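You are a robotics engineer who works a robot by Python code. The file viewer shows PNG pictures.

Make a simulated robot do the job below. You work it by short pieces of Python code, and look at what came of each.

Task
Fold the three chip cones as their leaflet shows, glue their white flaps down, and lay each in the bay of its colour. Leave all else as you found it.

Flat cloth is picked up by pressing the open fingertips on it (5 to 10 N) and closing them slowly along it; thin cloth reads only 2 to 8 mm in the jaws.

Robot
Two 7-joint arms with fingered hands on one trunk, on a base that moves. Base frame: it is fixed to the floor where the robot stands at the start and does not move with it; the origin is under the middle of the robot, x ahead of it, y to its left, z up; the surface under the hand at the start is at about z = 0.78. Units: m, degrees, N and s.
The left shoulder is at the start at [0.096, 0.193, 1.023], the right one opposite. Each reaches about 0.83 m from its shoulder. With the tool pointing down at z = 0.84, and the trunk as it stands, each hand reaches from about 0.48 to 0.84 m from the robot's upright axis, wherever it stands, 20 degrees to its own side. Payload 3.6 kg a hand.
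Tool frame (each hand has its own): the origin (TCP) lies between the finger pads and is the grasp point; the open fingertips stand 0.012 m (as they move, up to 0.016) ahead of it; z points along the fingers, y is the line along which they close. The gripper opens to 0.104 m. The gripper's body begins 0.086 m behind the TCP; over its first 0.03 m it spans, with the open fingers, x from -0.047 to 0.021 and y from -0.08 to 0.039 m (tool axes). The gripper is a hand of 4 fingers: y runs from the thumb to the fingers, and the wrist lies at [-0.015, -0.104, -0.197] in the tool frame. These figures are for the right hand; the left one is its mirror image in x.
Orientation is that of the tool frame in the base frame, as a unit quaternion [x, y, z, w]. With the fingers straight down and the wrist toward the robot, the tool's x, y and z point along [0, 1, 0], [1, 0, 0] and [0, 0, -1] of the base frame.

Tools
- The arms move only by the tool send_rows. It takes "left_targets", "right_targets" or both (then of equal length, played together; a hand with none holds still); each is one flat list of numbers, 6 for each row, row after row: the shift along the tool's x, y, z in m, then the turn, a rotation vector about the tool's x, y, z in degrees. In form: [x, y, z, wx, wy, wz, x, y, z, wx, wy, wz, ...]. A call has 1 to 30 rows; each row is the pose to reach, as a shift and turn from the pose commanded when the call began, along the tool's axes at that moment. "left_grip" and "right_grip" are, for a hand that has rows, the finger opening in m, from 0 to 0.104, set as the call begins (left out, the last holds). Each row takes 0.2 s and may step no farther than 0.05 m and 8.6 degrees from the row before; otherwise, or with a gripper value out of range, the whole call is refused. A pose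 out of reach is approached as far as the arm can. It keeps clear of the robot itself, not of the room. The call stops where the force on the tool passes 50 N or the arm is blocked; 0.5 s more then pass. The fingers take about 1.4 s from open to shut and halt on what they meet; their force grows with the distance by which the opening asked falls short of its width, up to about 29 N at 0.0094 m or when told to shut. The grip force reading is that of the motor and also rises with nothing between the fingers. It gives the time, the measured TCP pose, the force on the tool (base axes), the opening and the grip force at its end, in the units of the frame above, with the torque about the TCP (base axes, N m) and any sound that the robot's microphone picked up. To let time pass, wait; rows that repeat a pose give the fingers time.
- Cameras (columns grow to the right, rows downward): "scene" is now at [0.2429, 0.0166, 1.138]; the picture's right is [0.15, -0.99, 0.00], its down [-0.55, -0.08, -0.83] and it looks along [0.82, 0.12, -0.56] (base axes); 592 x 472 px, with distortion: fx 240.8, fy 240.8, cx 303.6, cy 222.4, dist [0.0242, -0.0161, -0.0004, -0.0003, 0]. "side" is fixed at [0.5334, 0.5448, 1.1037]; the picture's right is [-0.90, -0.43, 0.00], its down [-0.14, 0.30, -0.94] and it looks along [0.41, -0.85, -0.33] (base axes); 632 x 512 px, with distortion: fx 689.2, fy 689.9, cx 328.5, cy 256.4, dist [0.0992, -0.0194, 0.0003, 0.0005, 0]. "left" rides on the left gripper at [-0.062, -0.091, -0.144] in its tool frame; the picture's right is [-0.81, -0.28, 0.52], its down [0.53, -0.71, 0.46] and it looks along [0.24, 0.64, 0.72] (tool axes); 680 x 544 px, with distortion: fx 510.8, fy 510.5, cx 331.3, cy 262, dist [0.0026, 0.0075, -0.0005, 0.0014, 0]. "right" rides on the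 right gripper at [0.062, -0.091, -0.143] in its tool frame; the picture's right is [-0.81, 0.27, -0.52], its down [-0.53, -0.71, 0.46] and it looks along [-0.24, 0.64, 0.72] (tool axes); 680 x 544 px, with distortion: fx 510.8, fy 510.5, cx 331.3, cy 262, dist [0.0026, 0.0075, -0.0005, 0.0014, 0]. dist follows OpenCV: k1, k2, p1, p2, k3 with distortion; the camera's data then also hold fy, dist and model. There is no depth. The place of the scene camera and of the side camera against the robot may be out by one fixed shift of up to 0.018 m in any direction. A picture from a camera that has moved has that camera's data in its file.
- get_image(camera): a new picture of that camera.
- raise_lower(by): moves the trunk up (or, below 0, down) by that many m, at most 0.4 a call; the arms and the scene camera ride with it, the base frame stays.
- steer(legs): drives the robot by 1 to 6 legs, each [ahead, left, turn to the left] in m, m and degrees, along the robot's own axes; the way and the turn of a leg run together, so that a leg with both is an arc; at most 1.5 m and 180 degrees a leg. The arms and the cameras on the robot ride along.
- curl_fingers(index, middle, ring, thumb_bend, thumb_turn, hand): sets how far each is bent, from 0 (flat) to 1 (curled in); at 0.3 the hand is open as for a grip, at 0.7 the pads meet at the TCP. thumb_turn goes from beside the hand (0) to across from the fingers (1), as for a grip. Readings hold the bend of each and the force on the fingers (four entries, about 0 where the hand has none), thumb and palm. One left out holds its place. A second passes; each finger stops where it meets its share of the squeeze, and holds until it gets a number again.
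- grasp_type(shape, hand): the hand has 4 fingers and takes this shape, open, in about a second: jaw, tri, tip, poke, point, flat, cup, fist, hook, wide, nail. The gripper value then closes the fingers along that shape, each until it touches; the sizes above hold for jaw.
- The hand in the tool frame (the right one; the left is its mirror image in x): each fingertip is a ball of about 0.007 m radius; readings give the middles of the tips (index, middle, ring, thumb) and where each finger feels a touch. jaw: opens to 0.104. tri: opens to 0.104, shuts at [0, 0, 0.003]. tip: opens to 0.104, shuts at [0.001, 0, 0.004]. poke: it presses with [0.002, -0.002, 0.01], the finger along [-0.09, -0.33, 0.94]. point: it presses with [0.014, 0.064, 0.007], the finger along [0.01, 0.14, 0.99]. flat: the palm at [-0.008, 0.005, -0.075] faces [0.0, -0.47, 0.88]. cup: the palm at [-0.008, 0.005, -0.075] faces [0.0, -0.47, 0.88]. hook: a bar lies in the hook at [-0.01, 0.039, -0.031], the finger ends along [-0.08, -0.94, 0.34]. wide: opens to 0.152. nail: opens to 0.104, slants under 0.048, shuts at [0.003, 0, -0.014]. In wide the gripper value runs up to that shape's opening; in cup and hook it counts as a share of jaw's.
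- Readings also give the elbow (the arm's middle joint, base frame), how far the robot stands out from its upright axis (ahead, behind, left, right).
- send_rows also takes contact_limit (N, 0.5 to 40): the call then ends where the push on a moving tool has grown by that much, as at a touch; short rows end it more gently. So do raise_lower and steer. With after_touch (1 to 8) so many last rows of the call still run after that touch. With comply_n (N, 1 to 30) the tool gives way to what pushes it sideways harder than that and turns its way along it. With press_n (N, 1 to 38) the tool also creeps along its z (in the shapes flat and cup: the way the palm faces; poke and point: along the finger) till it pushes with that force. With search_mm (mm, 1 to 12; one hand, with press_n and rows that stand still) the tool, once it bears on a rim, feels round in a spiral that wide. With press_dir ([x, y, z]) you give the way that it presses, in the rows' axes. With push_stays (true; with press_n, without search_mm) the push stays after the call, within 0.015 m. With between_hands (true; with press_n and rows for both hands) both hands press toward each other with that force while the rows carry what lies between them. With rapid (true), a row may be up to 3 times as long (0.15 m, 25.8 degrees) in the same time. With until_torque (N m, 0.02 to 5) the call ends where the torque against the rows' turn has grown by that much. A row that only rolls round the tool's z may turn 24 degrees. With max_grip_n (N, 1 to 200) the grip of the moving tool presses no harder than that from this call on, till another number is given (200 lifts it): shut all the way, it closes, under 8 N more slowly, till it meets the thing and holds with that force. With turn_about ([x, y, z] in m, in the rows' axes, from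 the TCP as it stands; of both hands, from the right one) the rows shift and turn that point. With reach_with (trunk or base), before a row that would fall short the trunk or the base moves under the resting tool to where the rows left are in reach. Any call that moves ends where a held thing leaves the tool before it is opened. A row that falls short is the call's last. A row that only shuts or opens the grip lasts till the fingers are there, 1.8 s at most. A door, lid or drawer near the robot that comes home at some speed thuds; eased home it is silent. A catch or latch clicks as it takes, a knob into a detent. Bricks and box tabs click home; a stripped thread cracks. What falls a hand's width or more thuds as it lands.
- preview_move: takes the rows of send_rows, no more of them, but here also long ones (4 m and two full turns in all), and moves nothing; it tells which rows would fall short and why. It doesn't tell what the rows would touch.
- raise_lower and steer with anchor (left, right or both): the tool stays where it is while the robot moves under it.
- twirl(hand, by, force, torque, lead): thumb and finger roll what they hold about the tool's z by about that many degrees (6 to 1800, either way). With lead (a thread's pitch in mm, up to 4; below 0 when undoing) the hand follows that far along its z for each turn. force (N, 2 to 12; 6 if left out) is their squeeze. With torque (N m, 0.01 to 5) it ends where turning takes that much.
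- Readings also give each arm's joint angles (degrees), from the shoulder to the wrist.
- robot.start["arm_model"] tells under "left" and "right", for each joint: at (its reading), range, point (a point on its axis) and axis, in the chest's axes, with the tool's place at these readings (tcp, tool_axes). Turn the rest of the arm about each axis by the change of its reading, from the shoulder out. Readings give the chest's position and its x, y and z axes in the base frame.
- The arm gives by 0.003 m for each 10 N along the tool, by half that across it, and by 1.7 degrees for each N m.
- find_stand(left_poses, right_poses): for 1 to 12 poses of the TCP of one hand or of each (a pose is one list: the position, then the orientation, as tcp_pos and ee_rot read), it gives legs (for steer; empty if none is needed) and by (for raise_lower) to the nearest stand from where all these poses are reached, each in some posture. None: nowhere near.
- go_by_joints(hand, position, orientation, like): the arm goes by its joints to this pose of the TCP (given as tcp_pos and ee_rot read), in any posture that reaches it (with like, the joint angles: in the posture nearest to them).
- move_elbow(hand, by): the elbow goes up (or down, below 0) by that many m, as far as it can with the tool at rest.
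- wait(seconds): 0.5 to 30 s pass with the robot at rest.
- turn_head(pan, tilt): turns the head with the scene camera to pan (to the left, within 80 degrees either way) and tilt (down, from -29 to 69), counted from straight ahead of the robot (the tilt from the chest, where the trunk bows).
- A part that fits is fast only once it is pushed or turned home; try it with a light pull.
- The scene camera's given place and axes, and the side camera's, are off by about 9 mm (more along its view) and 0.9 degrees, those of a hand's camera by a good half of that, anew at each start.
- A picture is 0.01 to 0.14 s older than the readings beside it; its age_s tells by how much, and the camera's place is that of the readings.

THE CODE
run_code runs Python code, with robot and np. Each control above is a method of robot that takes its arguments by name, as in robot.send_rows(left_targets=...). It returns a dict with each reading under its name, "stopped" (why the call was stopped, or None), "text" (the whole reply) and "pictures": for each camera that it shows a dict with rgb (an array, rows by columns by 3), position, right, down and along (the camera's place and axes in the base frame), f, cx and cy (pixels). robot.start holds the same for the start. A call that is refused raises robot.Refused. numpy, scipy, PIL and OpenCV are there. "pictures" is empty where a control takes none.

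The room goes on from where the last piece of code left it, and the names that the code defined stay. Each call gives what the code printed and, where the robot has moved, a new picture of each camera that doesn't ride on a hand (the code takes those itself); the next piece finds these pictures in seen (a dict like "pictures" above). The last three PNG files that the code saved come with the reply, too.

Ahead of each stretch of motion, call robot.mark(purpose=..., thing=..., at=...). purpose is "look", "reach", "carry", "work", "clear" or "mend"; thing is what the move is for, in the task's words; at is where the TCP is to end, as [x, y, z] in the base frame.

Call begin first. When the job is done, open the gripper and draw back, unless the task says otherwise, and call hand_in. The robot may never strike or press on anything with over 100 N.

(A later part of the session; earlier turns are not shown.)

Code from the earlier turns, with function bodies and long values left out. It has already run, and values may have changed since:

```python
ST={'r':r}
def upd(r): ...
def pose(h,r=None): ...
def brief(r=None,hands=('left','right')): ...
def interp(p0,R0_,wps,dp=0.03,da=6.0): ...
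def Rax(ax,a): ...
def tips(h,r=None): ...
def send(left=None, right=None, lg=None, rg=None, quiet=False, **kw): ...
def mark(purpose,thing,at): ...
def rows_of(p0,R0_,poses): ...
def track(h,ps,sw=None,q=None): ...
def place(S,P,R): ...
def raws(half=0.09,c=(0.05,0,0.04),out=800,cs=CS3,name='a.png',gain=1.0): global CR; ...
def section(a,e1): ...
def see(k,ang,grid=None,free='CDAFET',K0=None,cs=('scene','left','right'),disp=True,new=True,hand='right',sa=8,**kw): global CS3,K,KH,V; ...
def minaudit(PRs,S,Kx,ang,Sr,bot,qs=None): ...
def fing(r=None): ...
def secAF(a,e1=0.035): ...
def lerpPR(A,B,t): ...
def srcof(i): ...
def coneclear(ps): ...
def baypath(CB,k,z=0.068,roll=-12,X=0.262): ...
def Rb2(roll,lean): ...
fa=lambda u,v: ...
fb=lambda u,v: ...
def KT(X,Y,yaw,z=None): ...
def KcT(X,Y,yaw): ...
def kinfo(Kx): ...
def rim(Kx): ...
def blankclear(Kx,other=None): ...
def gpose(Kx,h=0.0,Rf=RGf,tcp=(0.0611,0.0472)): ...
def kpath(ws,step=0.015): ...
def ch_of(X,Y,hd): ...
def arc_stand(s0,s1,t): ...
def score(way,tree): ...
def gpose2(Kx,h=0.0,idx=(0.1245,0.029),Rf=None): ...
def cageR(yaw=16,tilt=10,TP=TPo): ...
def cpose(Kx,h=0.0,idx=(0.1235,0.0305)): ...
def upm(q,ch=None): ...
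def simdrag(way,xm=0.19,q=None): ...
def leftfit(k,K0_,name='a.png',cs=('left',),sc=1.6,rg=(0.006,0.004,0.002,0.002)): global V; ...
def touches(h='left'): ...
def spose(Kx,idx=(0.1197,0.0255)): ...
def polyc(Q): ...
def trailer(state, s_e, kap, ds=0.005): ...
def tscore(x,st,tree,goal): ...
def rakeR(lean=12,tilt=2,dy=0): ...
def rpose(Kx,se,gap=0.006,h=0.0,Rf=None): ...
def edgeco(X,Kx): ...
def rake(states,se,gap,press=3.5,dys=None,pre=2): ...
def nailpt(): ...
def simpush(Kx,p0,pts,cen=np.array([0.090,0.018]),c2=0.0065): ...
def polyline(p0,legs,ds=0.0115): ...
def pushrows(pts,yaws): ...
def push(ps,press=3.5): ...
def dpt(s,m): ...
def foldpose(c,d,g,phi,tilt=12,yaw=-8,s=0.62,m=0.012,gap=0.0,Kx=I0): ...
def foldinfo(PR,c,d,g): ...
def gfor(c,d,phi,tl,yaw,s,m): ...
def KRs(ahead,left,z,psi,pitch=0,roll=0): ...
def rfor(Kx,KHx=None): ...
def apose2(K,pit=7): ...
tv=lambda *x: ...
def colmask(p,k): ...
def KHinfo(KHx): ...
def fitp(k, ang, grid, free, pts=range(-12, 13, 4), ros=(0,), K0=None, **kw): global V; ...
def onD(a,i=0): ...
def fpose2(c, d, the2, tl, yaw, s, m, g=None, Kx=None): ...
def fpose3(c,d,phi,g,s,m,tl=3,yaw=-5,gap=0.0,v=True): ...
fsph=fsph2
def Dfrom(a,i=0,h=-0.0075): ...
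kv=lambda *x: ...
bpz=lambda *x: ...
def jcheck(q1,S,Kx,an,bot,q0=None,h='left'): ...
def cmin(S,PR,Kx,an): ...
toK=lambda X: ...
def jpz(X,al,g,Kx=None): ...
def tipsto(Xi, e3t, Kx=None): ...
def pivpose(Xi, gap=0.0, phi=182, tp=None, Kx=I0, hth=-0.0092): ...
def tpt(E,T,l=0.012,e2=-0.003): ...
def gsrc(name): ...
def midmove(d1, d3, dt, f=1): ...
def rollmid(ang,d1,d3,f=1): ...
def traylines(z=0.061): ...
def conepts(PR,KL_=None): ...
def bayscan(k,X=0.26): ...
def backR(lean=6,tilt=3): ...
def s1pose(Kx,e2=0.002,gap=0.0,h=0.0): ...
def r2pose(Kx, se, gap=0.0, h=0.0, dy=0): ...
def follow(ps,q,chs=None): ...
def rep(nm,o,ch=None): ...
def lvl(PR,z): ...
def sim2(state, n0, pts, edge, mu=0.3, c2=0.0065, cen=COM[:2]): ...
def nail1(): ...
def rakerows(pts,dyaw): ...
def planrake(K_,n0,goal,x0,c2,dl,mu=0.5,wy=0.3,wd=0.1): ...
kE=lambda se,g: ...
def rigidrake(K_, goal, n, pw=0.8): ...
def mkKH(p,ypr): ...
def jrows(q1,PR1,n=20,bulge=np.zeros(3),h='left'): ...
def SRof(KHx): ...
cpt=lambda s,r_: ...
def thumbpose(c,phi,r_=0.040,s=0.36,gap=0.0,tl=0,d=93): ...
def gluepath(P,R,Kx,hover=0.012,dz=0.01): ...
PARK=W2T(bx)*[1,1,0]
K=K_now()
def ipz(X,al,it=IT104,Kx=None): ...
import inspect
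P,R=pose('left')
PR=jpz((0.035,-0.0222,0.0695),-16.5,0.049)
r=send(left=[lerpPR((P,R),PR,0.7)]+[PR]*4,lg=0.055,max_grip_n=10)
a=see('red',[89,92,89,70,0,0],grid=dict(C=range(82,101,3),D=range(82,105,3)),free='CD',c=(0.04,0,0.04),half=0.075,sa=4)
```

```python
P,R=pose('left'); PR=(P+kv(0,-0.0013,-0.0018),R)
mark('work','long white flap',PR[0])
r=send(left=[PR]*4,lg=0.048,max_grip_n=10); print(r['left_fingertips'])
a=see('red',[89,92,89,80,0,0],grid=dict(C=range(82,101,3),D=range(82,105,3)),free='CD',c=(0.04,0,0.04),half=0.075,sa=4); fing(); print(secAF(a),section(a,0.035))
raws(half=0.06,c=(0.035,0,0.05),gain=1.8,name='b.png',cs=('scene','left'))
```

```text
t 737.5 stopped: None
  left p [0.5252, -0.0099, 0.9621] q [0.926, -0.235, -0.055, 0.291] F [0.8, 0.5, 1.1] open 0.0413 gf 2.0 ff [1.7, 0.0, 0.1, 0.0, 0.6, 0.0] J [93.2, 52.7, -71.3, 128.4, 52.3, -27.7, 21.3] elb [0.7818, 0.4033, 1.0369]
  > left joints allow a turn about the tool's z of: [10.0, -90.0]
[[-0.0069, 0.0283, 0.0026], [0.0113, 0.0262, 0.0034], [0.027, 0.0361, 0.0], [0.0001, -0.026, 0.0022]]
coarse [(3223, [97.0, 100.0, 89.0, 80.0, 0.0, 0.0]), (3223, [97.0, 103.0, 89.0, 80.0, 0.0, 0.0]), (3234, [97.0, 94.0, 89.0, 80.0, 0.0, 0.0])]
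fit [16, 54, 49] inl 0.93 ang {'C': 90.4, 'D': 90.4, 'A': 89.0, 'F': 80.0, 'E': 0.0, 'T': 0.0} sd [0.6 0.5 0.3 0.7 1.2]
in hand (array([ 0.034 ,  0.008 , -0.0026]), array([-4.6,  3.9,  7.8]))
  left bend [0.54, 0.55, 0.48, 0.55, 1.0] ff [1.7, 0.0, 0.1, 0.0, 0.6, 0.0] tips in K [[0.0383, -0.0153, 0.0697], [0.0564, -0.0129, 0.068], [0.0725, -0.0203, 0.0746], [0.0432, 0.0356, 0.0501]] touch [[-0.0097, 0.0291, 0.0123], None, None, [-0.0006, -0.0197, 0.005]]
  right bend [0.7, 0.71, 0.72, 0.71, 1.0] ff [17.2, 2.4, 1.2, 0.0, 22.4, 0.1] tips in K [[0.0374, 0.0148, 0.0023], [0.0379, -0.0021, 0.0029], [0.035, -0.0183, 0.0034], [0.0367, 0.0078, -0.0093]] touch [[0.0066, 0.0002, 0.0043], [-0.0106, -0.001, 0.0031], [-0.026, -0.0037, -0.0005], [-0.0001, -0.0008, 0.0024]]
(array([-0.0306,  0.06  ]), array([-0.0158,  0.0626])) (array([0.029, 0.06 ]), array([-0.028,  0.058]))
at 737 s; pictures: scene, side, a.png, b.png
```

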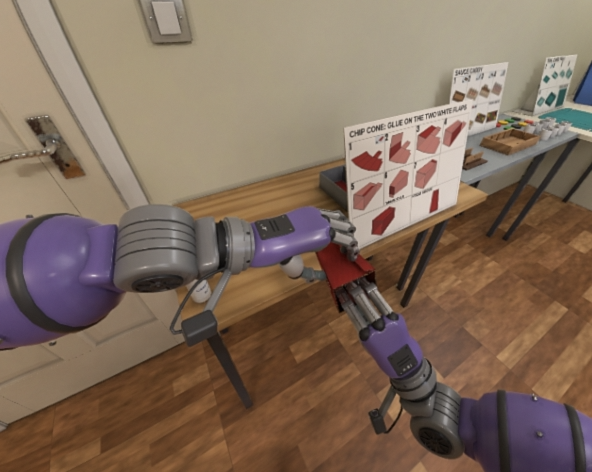

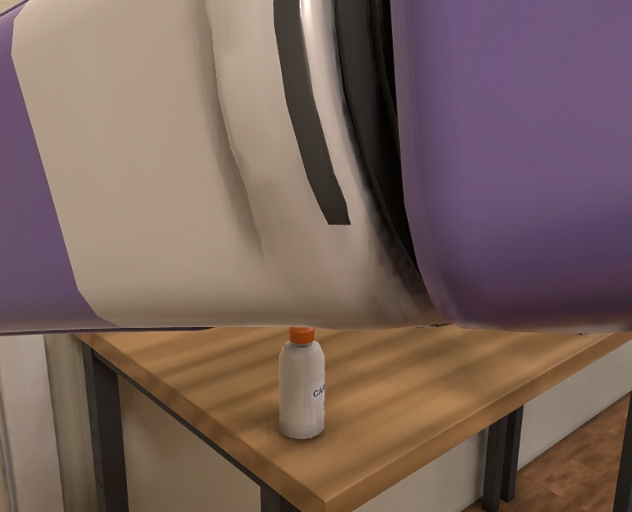

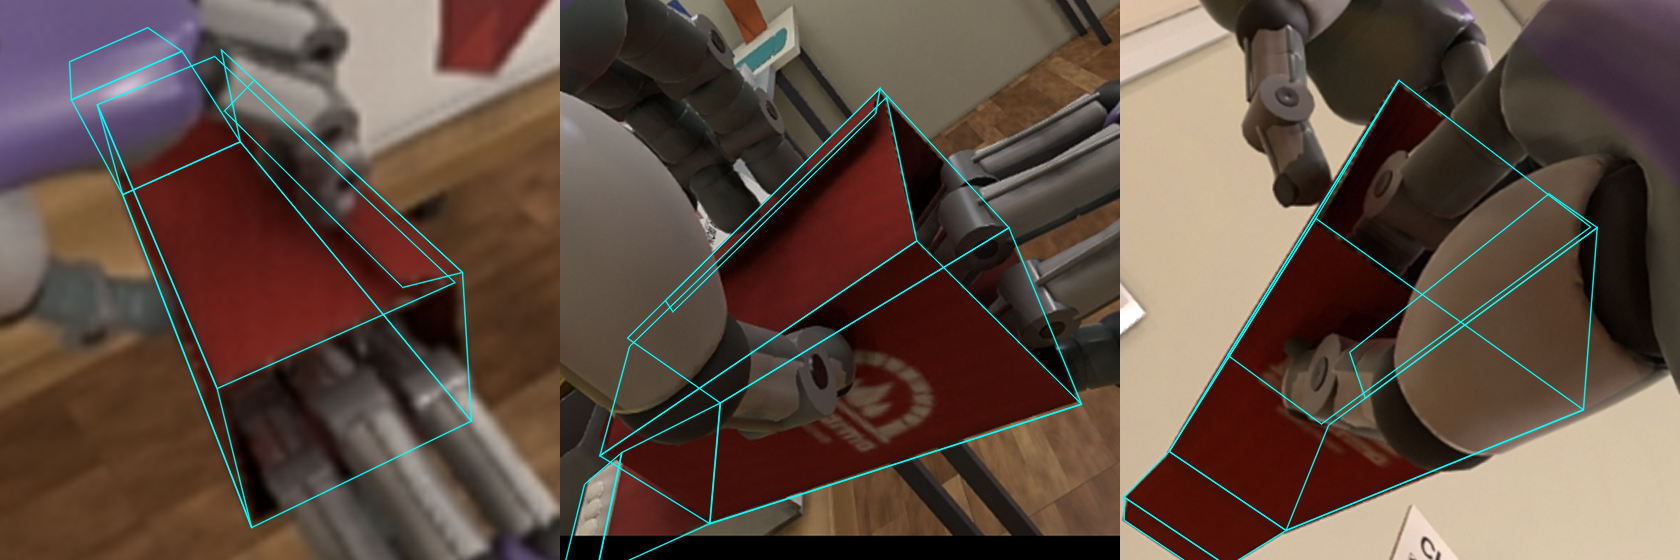

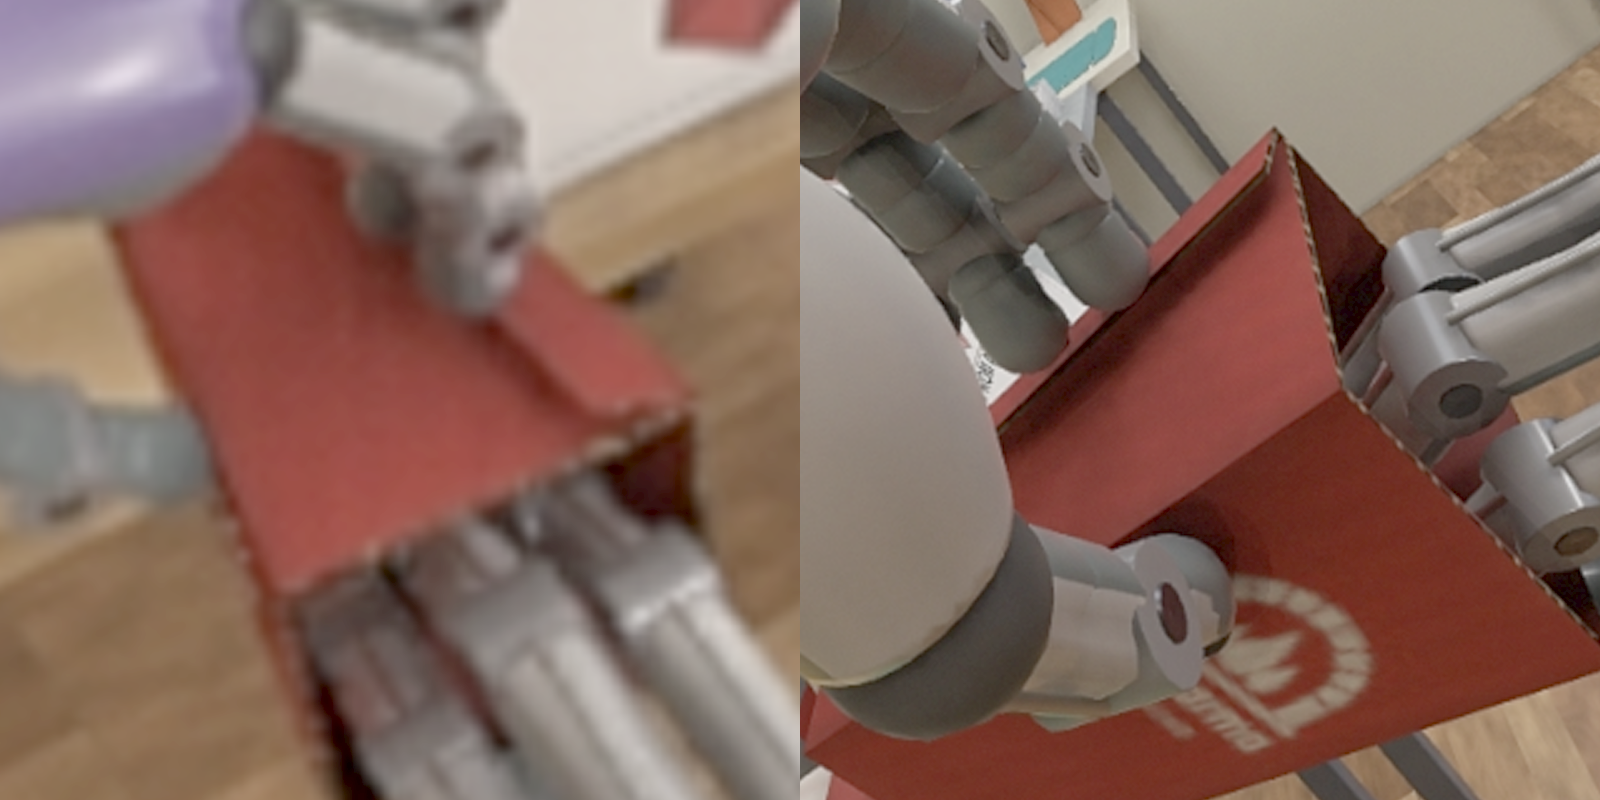

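```python
mark('work','long white flap',pose('left')[0]+kv(0,0.002,-0.002))
r=upd(robot.curl_fingers(hand='left',index=0.505,middle=0.49)); print(r['time_s'],r['left_fingertips'])
a=see('red',[90,91,89,75,0,0],free='CD',c=(0.04,0,0.04),half=0.075,sa=4,disp=False); fing(); print(secAF(a),section(a,0.035))
raws(half=0.06,c=(0.035,0,0.05),gain=1.8,name='b.png',cs=('scene','left'))
```

```text
738.8 [[-0.0054, 0.0326, 0.003], [0.0108, 0.0353, 0.0044], [0.027, 0.0361, 0.0], [0.0001, -0.026, 0.0022]]
fit [13, 50, 39] inl 0.93 ang {'C': 90.0, 'D': 92.3, 'A': 89.0, 'F': 75.0, 'E': 0.0, 'T': 0.0} sd [0.7 0.5 0.2 0.9 1.4]
in hand (array([ 0.0342,  0.0091, -0.0026]), array([-3. ,  3.8,  6.8]))
  left bend [0.5, 0.49, 0.48, 0.53, 1.0] ff [1.9, 0.0, 0.0, 0.0, 0.2, 0.0] tips in K [[0.0392, -0.0197, 0.0706], [0.0554, -0.0226, 0.0701], [0.0717, -0.0216, 0.0743], [0.044, 0.0354, 0.0506]] touch [[-0.01, 0.0334, 0.0107], None, None, None]
  right bend [0.7, 0.71, 0.71, 0.71, 1.0] ff [17.4, 2.5, 1.0, 0.1, 22.5, 0.0] tips in K [[0.0378, 0.0156, 0.0024], [0.0378, -0.0013, 0.0028], [0.0353, -0.0179, 0.0031], [0.0369, 0.0089, -0.0092]] touch [[0.0077, 0.0008, 0.0043], [-0.0094, -0.001, 0.0027], [-0.0254, -0.004, -0.0006], [-0.0002, -0.0011, 0.0033]]
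(array([-0.0306,  0.06  ]), array([-0.0161,  0.0639])) (array([0.03, 0.06]), array([-0.028,  0.056]))
at 740 s; pictures: scene, side, b.png
```

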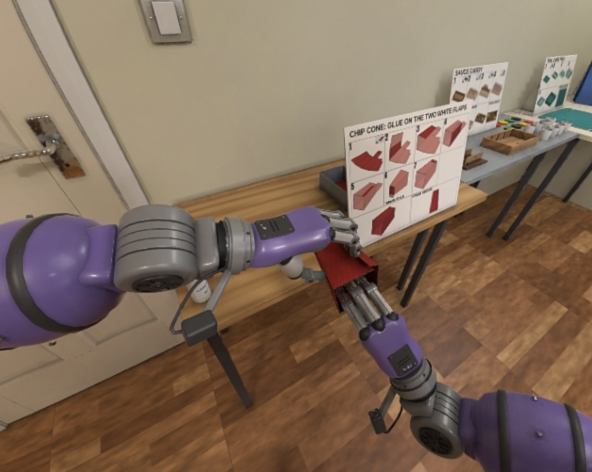

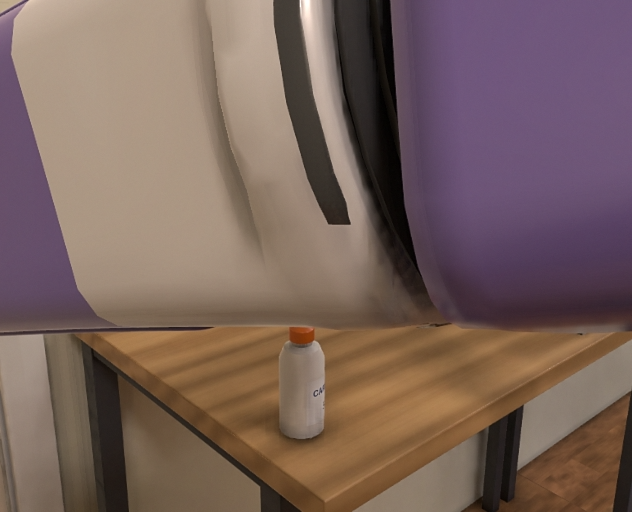

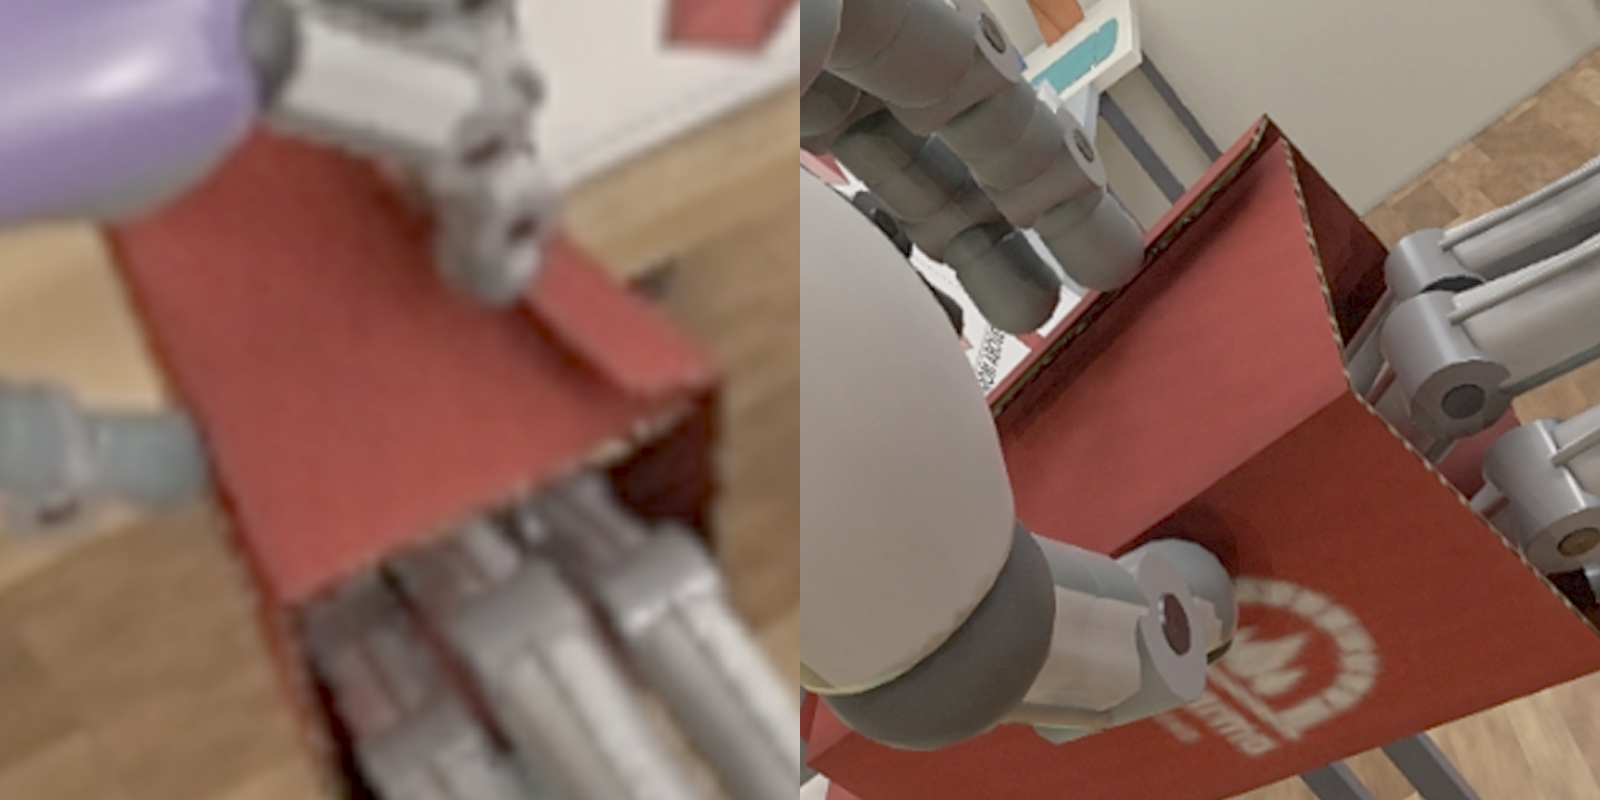

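```python
r=upd(robot.curl_fingers(hand='left',index=0.535)); print(r['time_s'],r['left_fingertips'])
a=see('red',[90,91,89,75,0,0],free='CD',c=(0.04,0,0.04),half=0.075,sa=4,disp=False); fing(); print(secAF(a),section(a,0.035))
raws(half=0.06,c=(0.035,0,0.05),gain=1.8,name='b.png',cs=('scene','left'))
```

```text
740.9 [[-0.0051, 0.0251, 0.0029], [0.0112, 0.0343, 0.0039], [0.027, 0.0361, 0.0], [-0.0003, -0.0267, 0.0022]]
fit [19, 47, 43] inl 0.87 ang {'C': 89.0, 'D': 91.0, 'A': 89.0, 'F': 75.0, 'E': 0.0, 'T': 0.0} sd [0.7 0.5 0.3 0.9 1.3]
in hand (array([ 0.0342,  0.0083, -0.0024]), array([-3. ,  4. ,  7.6]))
  left bend [0.56, 0.49, 0.48, 0.53, 1.0] ff [1.6, 0.1, 0.0, 0.0, 0.8, 0.0] tips in K [[0.0388, -0.0125, 0.0685], [0.0552, -0.0213, 0.0709], [0.071, -0.0214, 0.0751], [0.0431, 0.036, 0.0502]] touch [[-0.0083, 0.0276, 0.0116], None, None, [-0.0011, -0.02, 0.0042]]
  right bend [0.7, 0.71, 0.71, 0.71, 1.0] ff [16.8, 2.5, 0.9, 0.1, 22.1, 0.1] tips in K [[0.0378, 0.0149, 0.0025], [0.0378, -0.002, 0.0031], [0.0354, -0.0186, 0.0036], [0.037, 0.0077, -0.0083]] touch [[0.0068, 0.001, 0.0041], [-0.0107, -0.0003, 0.0031], [-0.0266, -0.0026, 0.0004], [-0.0001, -0.0019, 0.0029]]
(array([-0.0306,  0.06  ]), array([-0.0161,  0.0639])) (array([0.031, 0.06 ]), array([-0.027,  0.059]))
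at 741 s; pictures: scene, side, b.png
```

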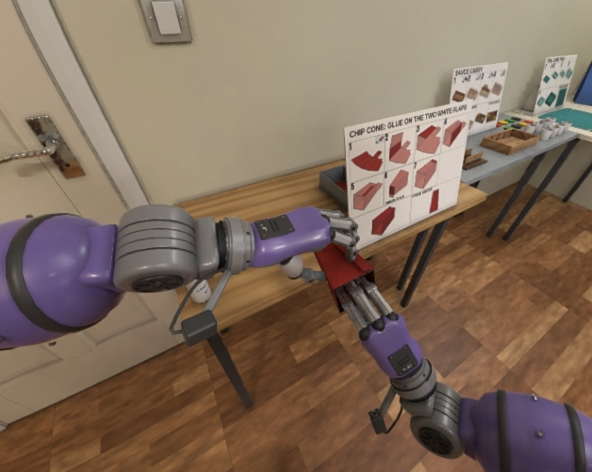

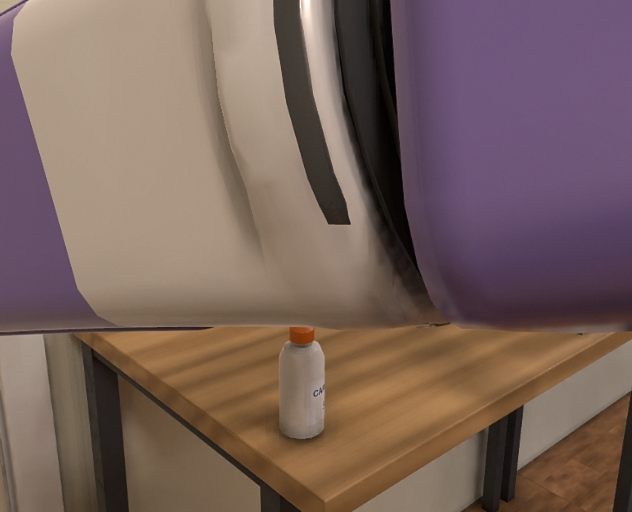

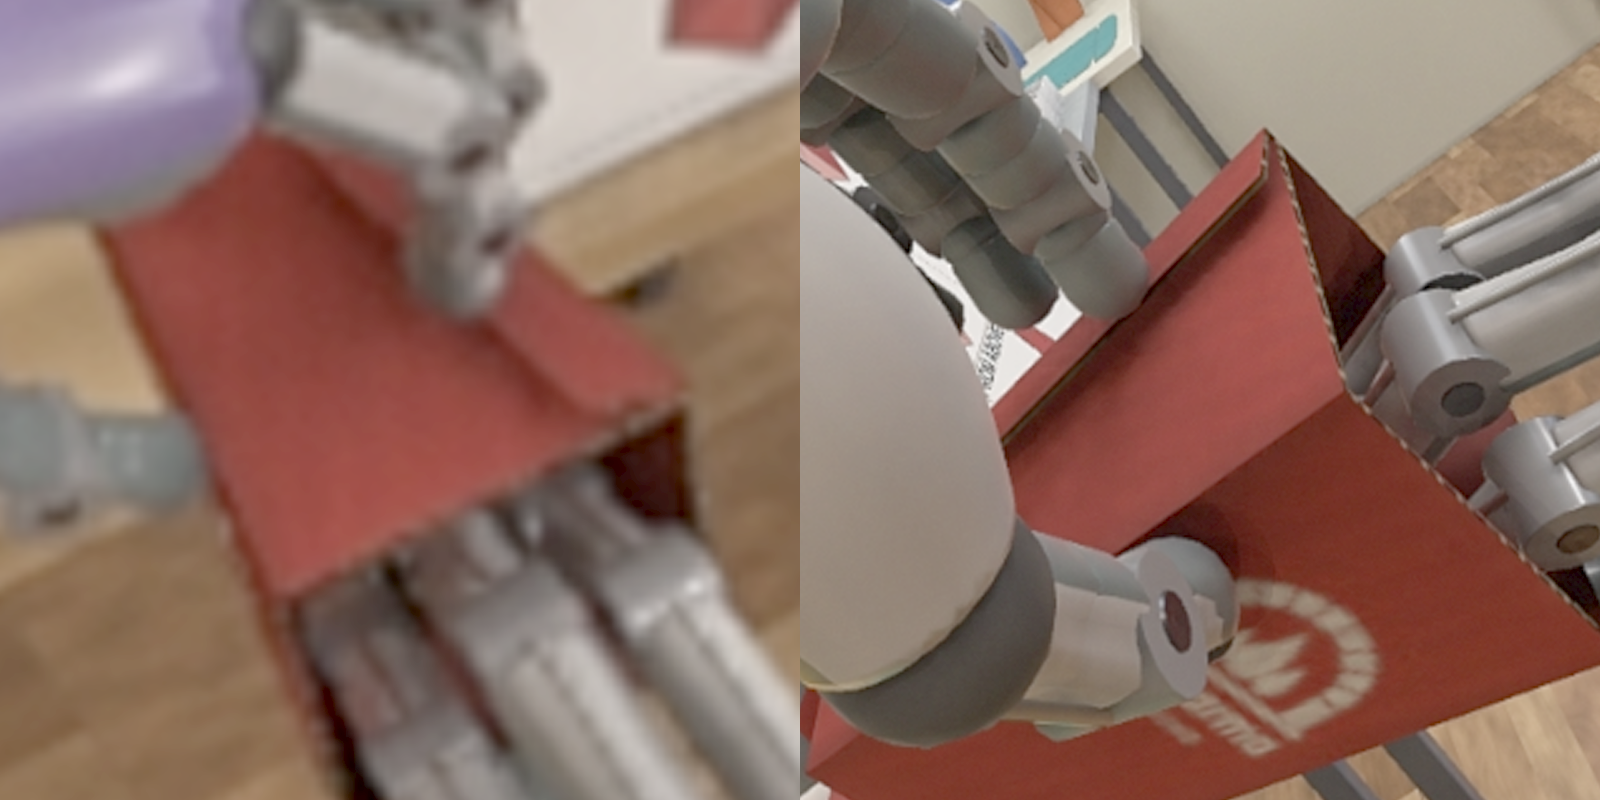

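```python
P,R=pose('left'); T=tips('left')
def tiltabout(X,th,d=(0,0,0),PR=None):
    P,R=PR or pose('left'); M=K[1]@Rax([0,1,0],th)@K[1].T; return X+M@(P-X)+kv(*d),M@R
PR=tiltabout(T[0],19,(0,0.0005,-0.0003)); tp=np.array(ST['r']['left_fingertips']); print(toK(PR[0]+tp@PR[1].T))
ps=interp(P,R,[PR],0.004,4); tr=track('left',ps); print(len(ps),tr[-1])
Sl=fsph('left')[0]; Sr=np.vstack([place(fsph('right')[0],*pose('right'))])
print(minaudit(ps,Sl,None,None,Sr,PARK,[q for q,e in tr]))
print(robot.preview_move(left_targets=rows_of(P,R,ps))['text'][:100])
```

```text
[[ 0.0388 -0.012   0.0682]
 [ 0.055  -0.0208  0.0651]
 [ 0.0714 -0.0209  0.064 ]
 [ 0.0369  0.0365  0.0495]]
5 (array([ 99.6155,  53.1273, -78.8035, 118.508 ,  98.6683, -19.3966,  -6.5384]), np.float64(9.755095420284663e-05))
{'table': 0.191, 'wall': 0.435, 'leaf': 0.214, 'tray': 0.35, 'bottle': 0.135, 'right': 0.029}
every row is in reach
left fingertips at the last pose, as now bent (base frame): [[0.51, -0.027, 0.
at 741 s; pictures: scene, side
```

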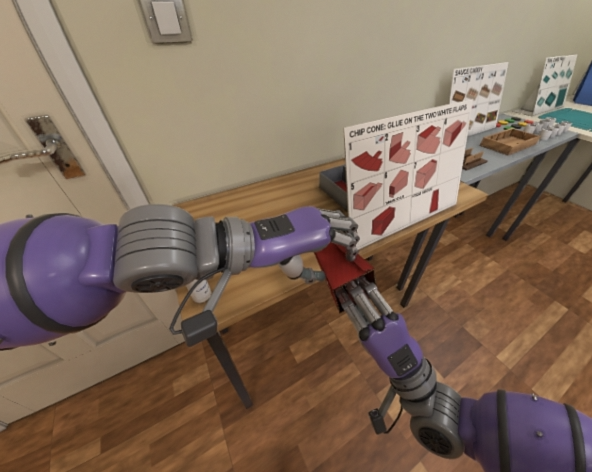

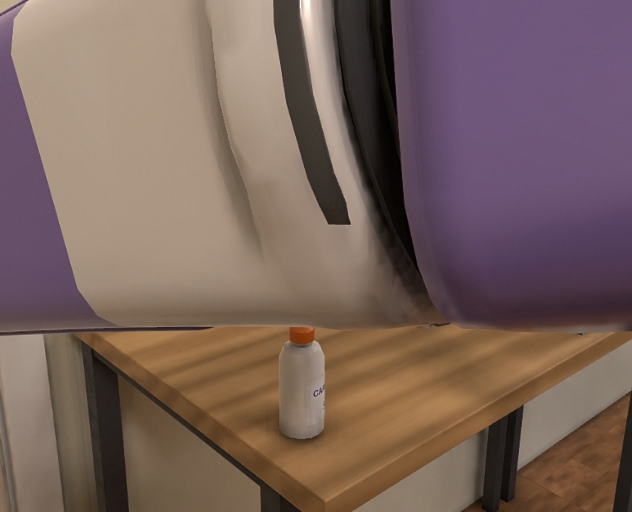

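```python
PR=tiltabout(T[0],19,(0,0.0,-0.0005)); ps=interp(P,R,[PR],0.004,3.3)
mark('work','long white flap',PR[0])
r=send(left=ps,quiet=True); print(r['time_s'],r['left_joint angles'],r['left_fingertips'])
a=see('red',[90,91,89,82,0,0],free='CD',c=(0.04,0,0.04),half=0.075,sa=4,disp=False); fing(); print(secAF(a),section(a,0.035))
raws(half=0.06,c=(0.035,0,0.05),gain=1.8,name='b.png',cs=('scene','left'))
```

```text
741.8 [93.9, 53.0, -72.1, 127.6, 55.1, -26.0, 20.1] [[-0.0052, 0.0304, 0.0043], [0.0112, 0.0343, 0.0039], [0.027, 0.0361, 0.0], [-0.0003, -0.0267, 0.0022]]
fit [17, 51, 46] inl 0.89 ang {'C': 89.9, 'D': 92.6, 'A': 89.0, 'F': 82.0, 'E': 0.0, 'T': 0.0} sd [0.7 0.6 0.2 0.9 1.3]
in hand (array([ 0.0333,  0.0082, -0.0023]), array([-3.2,  2.6,  7.3]))
  left bend [0.53, 0.49, 0.48, 0.53, 1.0] ff [1.4, 0.0, 0.0, 0.1, 0.2, 0.1] tips in K [[0.0399, -0.0183, 0.0695], [0.0564, -0.0217, 0.0704], [0.0725, -0.0218, 0.0739], [0.0433, 0.0356, 0.0502]] touch [[-0.0083, 0.0311, 0.0114], None, None, None]
  right bend [0.71, 0.71, 0.71, 0.7, 1.0] ff [16.9, 2.6, 1.0, 0.1, 21.9, 0.0] tips in K [[0.0371, 0.0148, 0.0026], [0.0371, -0.0021, 0.0031], [0.0347, -0.0187, 0.0036], [0.036, 0.0077, -0.0082]] touch [[0.0067, 0.0015, 0.0042], [-0.0097, -0.0014, 0.0029], [-0.0272, -0.0037, -0.0006], [0.0008, -0.0021, 0.003]]
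(array([-0.0306,  0.06  ]), array([-0.0157,  0.0621])) (array([0.03, 0.06]), array([-0.028,  0.056]))
at 742 s; pictures: scene, side, b.png
```

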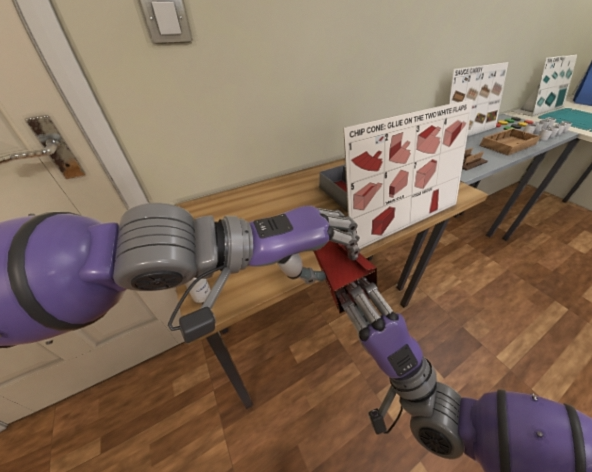

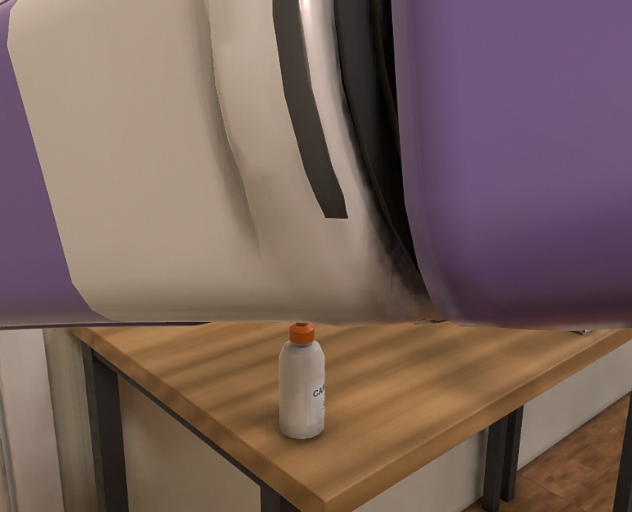

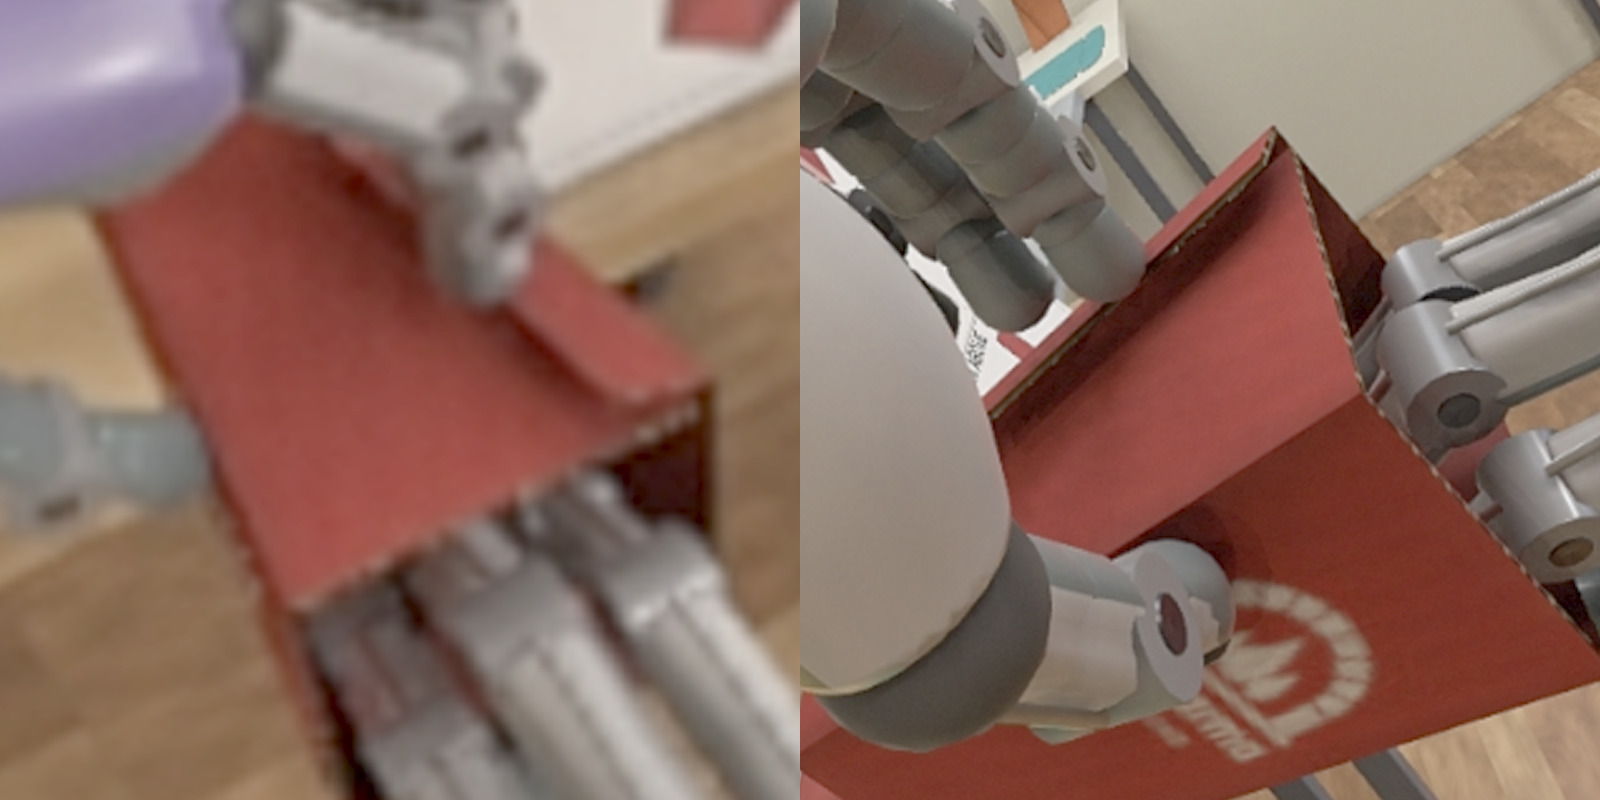

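```python
brief(); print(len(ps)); print(gsrc('send'))
```

```text
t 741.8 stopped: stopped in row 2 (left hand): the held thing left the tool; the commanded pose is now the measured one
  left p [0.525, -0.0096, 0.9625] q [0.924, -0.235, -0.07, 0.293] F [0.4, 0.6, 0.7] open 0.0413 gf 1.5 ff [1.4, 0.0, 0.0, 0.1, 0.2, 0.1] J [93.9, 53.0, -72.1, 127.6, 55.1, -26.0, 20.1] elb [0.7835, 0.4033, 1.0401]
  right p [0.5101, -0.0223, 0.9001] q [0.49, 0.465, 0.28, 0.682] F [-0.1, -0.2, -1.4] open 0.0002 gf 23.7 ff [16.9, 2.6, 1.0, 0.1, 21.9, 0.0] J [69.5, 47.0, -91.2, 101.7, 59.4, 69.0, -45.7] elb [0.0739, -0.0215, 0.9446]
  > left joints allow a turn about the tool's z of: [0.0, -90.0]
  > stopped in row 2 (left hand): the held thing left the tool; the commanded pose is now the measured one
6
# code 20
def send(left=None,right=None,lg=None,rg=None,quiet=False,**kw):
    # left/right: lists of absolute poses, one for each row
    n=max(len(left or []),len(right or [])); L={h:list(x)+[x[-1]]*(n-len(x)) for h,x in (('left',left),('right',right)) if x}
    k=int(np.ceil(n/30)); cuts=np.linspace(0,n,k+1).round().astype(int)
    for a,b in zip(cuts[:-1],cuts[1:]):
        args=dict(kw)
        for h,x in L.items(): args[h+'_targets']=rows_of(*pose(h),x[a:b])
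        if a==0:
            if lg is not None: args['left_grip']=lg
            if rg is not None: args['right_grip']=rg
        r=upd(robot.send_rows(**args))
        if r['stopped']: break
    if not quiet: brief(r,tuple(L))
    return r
at 742 s; pictures: none, as the robot has not moved
```

```python
P,R=pose('left'); T=tips('left'); tp=np.array(ST['r']['left_fingertips'])
PR=tiltabout(T[0],16.5,(0,0.0015,-0.0012)); print(toK(PR[0]+tp@PR[1].T)); ps=interp(P,R,[PR],0.004,3.4)
r=send(left=ps,quiet=True); print(r['time_s'],r['stopped'],r['left_joint angles'],r['left_fingertips'])
a=see('red',[90,91,89,82,0,0],free='CD',c=(0.04,0,0.04),half=0.075,sa=4,disp=False); fing(); print(secAF(a),section(a,0.035))
raws(half=0.06,c=(0.035,0,0.05),gain=1.8,name='b.png',cs=('scene','left'))
```

```text
[[ 0.0399 -0.0168  0.0683]
 [ 0.056  -0.0202  0.0645]
 [ 0.0723 -0.0203  0.0632]
 [ 0.0377  0.0371  0.0489]]
743.3 None [100.3, 53.9, -79.7, 119.8, 95.0, -18.5, -3.7] [[-0.0057, 0.0271, 0.0036], [0.0109, 0.0343, 0.0039], [0.027, 0.0361, 0.0], [-0.0003, -0.0267, 0.0022]]
fit [24, 75, 26] inl 0.87 ang {'C': 89.2, 'D': 88.6, 'A': 89.0, 'F': 82.0, 'E': 0.0, 'T': 0.0} sd [0.6 0.5 0.2 0.8 0.8]
in hand (array([ 0.0335,  0.0068, -0.0005]), array([-5.9,  1.8,  7.3]))
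  left bend [0.54, 0.49, 0.48, 0.53, 1.0] ff [0.1, 2.4, 0.0, 0.0, 0.3, 0.1] tips in K [[0.0407, -0.0137, 0.0701], [0.0574, -0.0196, 0.0665], [0.074, -0.019, 0.0648], [0.0366, 0.0368, 0.0512]] touch [None, [0.0151, 0.0342, 0.0121], None, None]
  right bend [0.71, 0.71, 0.71, 0.7, 1.0] ff [16.9, 2.5, 0.7, 0.0, 22.3, 0.0] tips in K [[0.0366, 0.0138, 0.0026], [0.0378, -0.0033, 0.0047], [0.0361, -0.02, 0.0053], [0.036, 0.0064, -0.0065]] touch [[0.0065, 0.0008, 0.0035], [-0.0103, -0.0018, 0.0024], [-0.0266, -0.0041, -0.0002], [-0.0003, -0.0024, 0.0033]]
(array([-0.0306,  0.06  ]), array([-0.0157,  0.0621])) (array([0.03, 0.06]), array([-0.027,  0.061]))
at 743 s; pictures: scene, side, b.png
```

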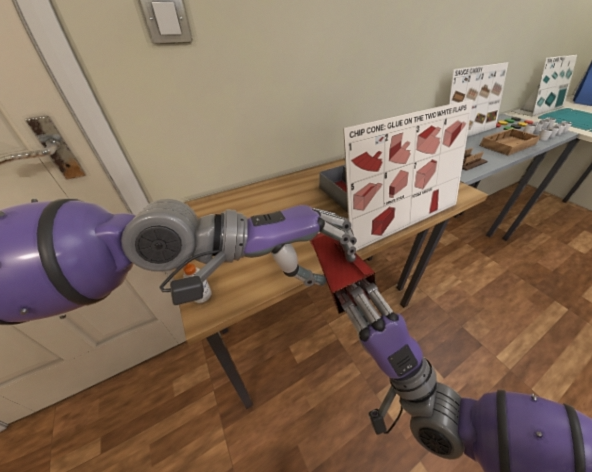

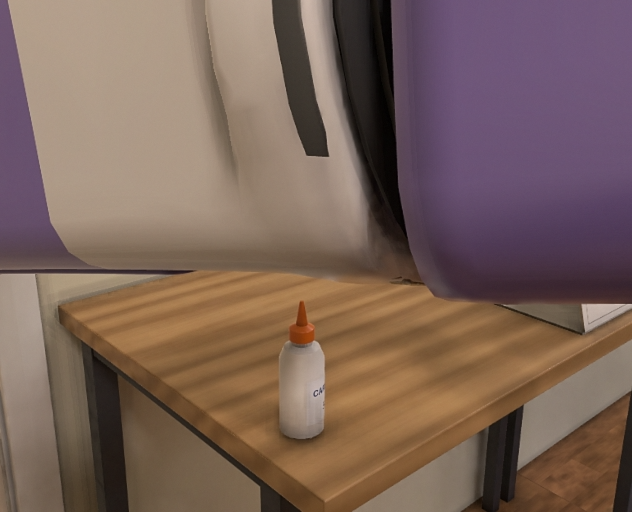

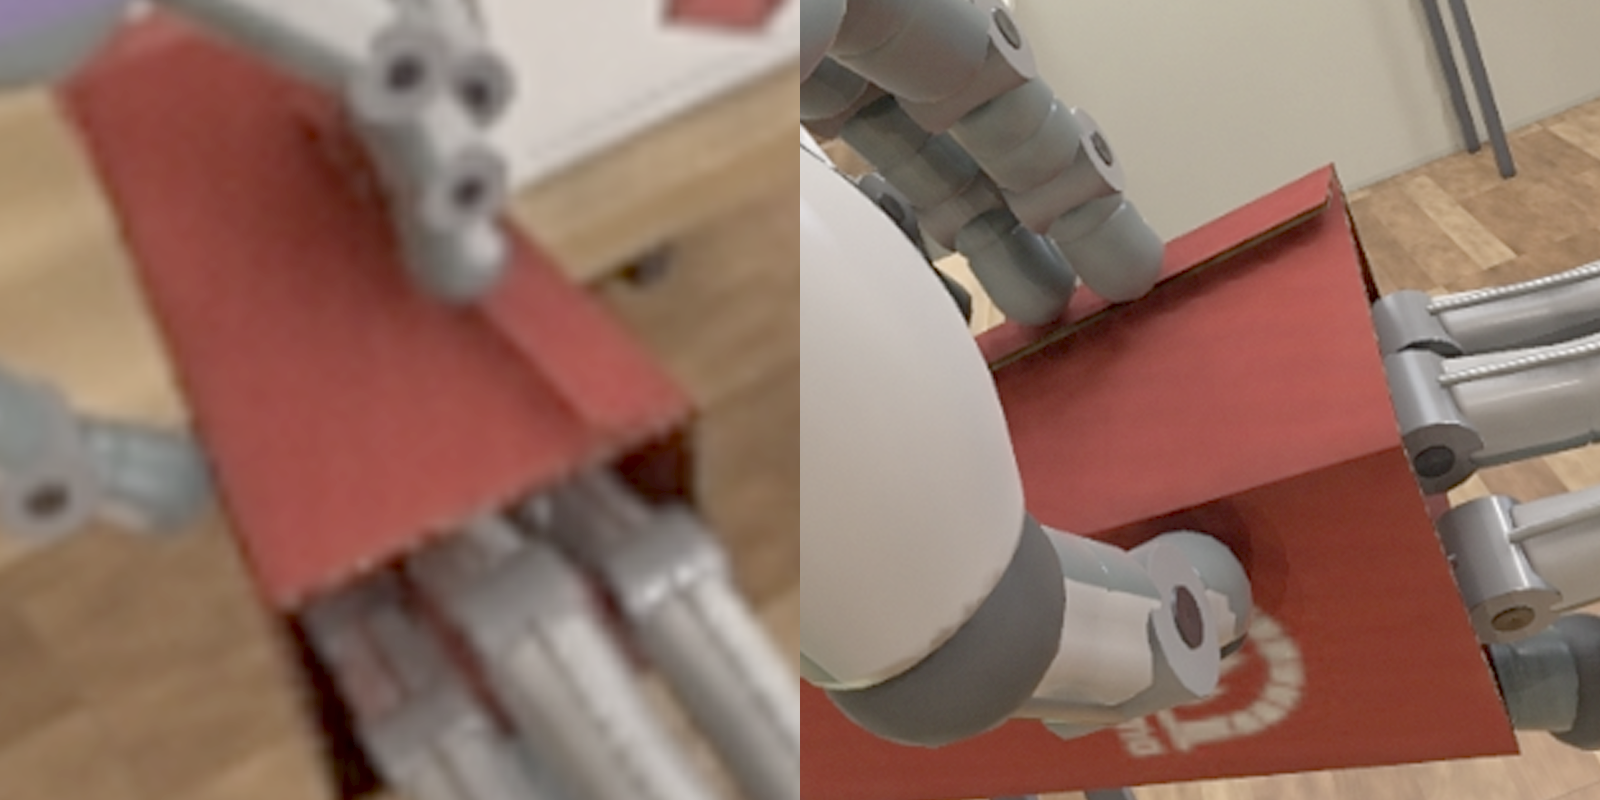

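```python
r=upd(robot.curl_fingers(hand='left',index=0.49)); T=tips('left'); print(toK(T))
PR=tiltabout(T[1],-6,(0,0.001,-0.001)); mark('work','long white flap',PR[0])
r=send(left=interp(*pose('left'),[PR],0.004,3.4),quiet=True); print(r['stopped']); fing()
r=upd(robot.curl_fingers(hand='right',ring=0.34)); print(r['time_s'],r['right_fingertips'][2])
a=see('red',[92,88,87,88,0,0],grid=dict(C=range(82,101,3),D=range(78,98,3)),free='CD',c=(0.04,0,0.04),half=0.075,sa=4); fing(); print(secAF(a),section(a,0.035))
raws(half=0.06,c=(0.035,0,0.05),gain=1.8,name='b.png',cs=('scene','left'))
```

```text
[[ 0.0415 -0.0202  0.0721]
 [ 0.058  -0.0176  0.0652]
 [ 0.074  -0.0189  0.0643]
 [ 0.0366  0.0368  0.0507]]
stopped in row 2 (left hand): the held thing left the tool; the commanded pose is now the measured one
  left bend [0.49, 0.48, 0.48, 0.53, 1.0] ff [0.1, 2.6, 0.1, 0.0, 0.8, 0.0] tips in K [[0.0428, -0.0198, 0.071], [0.0586, -0.0184, 0.065], [0.0761, -0.0167, 0.0639], [0.039, 0.039, 0.0492]] touch [None, [0.014, 0.0341, 0.0132], None, [-0.001, -0.0199, 0.0039]]
  right bend [0.71, 0.71, 0.71, 0.71, 1.0] ff [16.5, 2.3, 0.9, 0.0, 21.8, 0.0] tips in K [[0.0369, 0.0144, 0.0023], [0.0381, -0.0028, 0.0044], [0.0359, -0.0203, 0.0053], [0.0366, 0.0072, -0.008]] touch [[0.0073, -0.0001, 0.004], [-0.0098, -0.0017, 0.0029], [-0.0273, -0.0037, -0.0001], [0.0005, -0.0018, 0.0033]]
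746.9 [-0.0295, 0.0371, 0.0064]
coarse [(3039, [91.0, 93.0, 87.0, 88.0, 0.0, 0.0]), (3040, [91.0, 96.0, 87.0, 88.0, 0.0, 0.0]), (3040, [91.0, 90.0, 87.0, 88.0, 0.0, 0.0])]
fit [24, 69, 49] inl 0.93 ang {'C': 88.1, 'D': 90.7, 'A': 87.0, 'F': 88.0, 'E': 0.0, 'T': 0.0} sd [0.7 0.6 0.2 0.9 0.7]
in hand (array([ 0.0334,  0.0074, -0.0031]), array([-6.4,  4.1,  6.8]))
  left bend [0.49, 0.48, 0.48, 0.52, 1.0] ff [0.0, 2.0, 0.0, 0.1, 0.6, 0.1] tips in K [[0.0411, -0.0191, 0.0686], [0.0566, -0.0189, 0.064], [0.0735, -0.0165, 0.0629], [0.0365, 0.039, 0.0474]] touch [None, [0.0145, 0.0347, 0.0118], None, [-0.0009, -0.0195, 0.0037]]
  right bend [0.69, 0.71, 0.45, 0.71, 1.0] ff [12.7, 3.8, 0.0, 0.0, 18.5, 0.0] tips in K [[0.0371, 0.0144, 0.0023], [0.0374, -0.0023, 0.0036], [0.0404, -0.0166, 0.0377], [0.0356, 0.0072, -0.0076]] touch [[0.0062, 0.0019, 0.0041], [-0.0099, -0.0008, 0.0026], None, [-0.0008, -0.0005, 0.0019]]
(array([-0.0327,  0.06  ]), array([-0.0176,  0.061 ])) (array([0.032, 0.06 ]), array([-0.026,  0.06 ]))
at 747 s; pictures: scene, side, a.png, b.png
```

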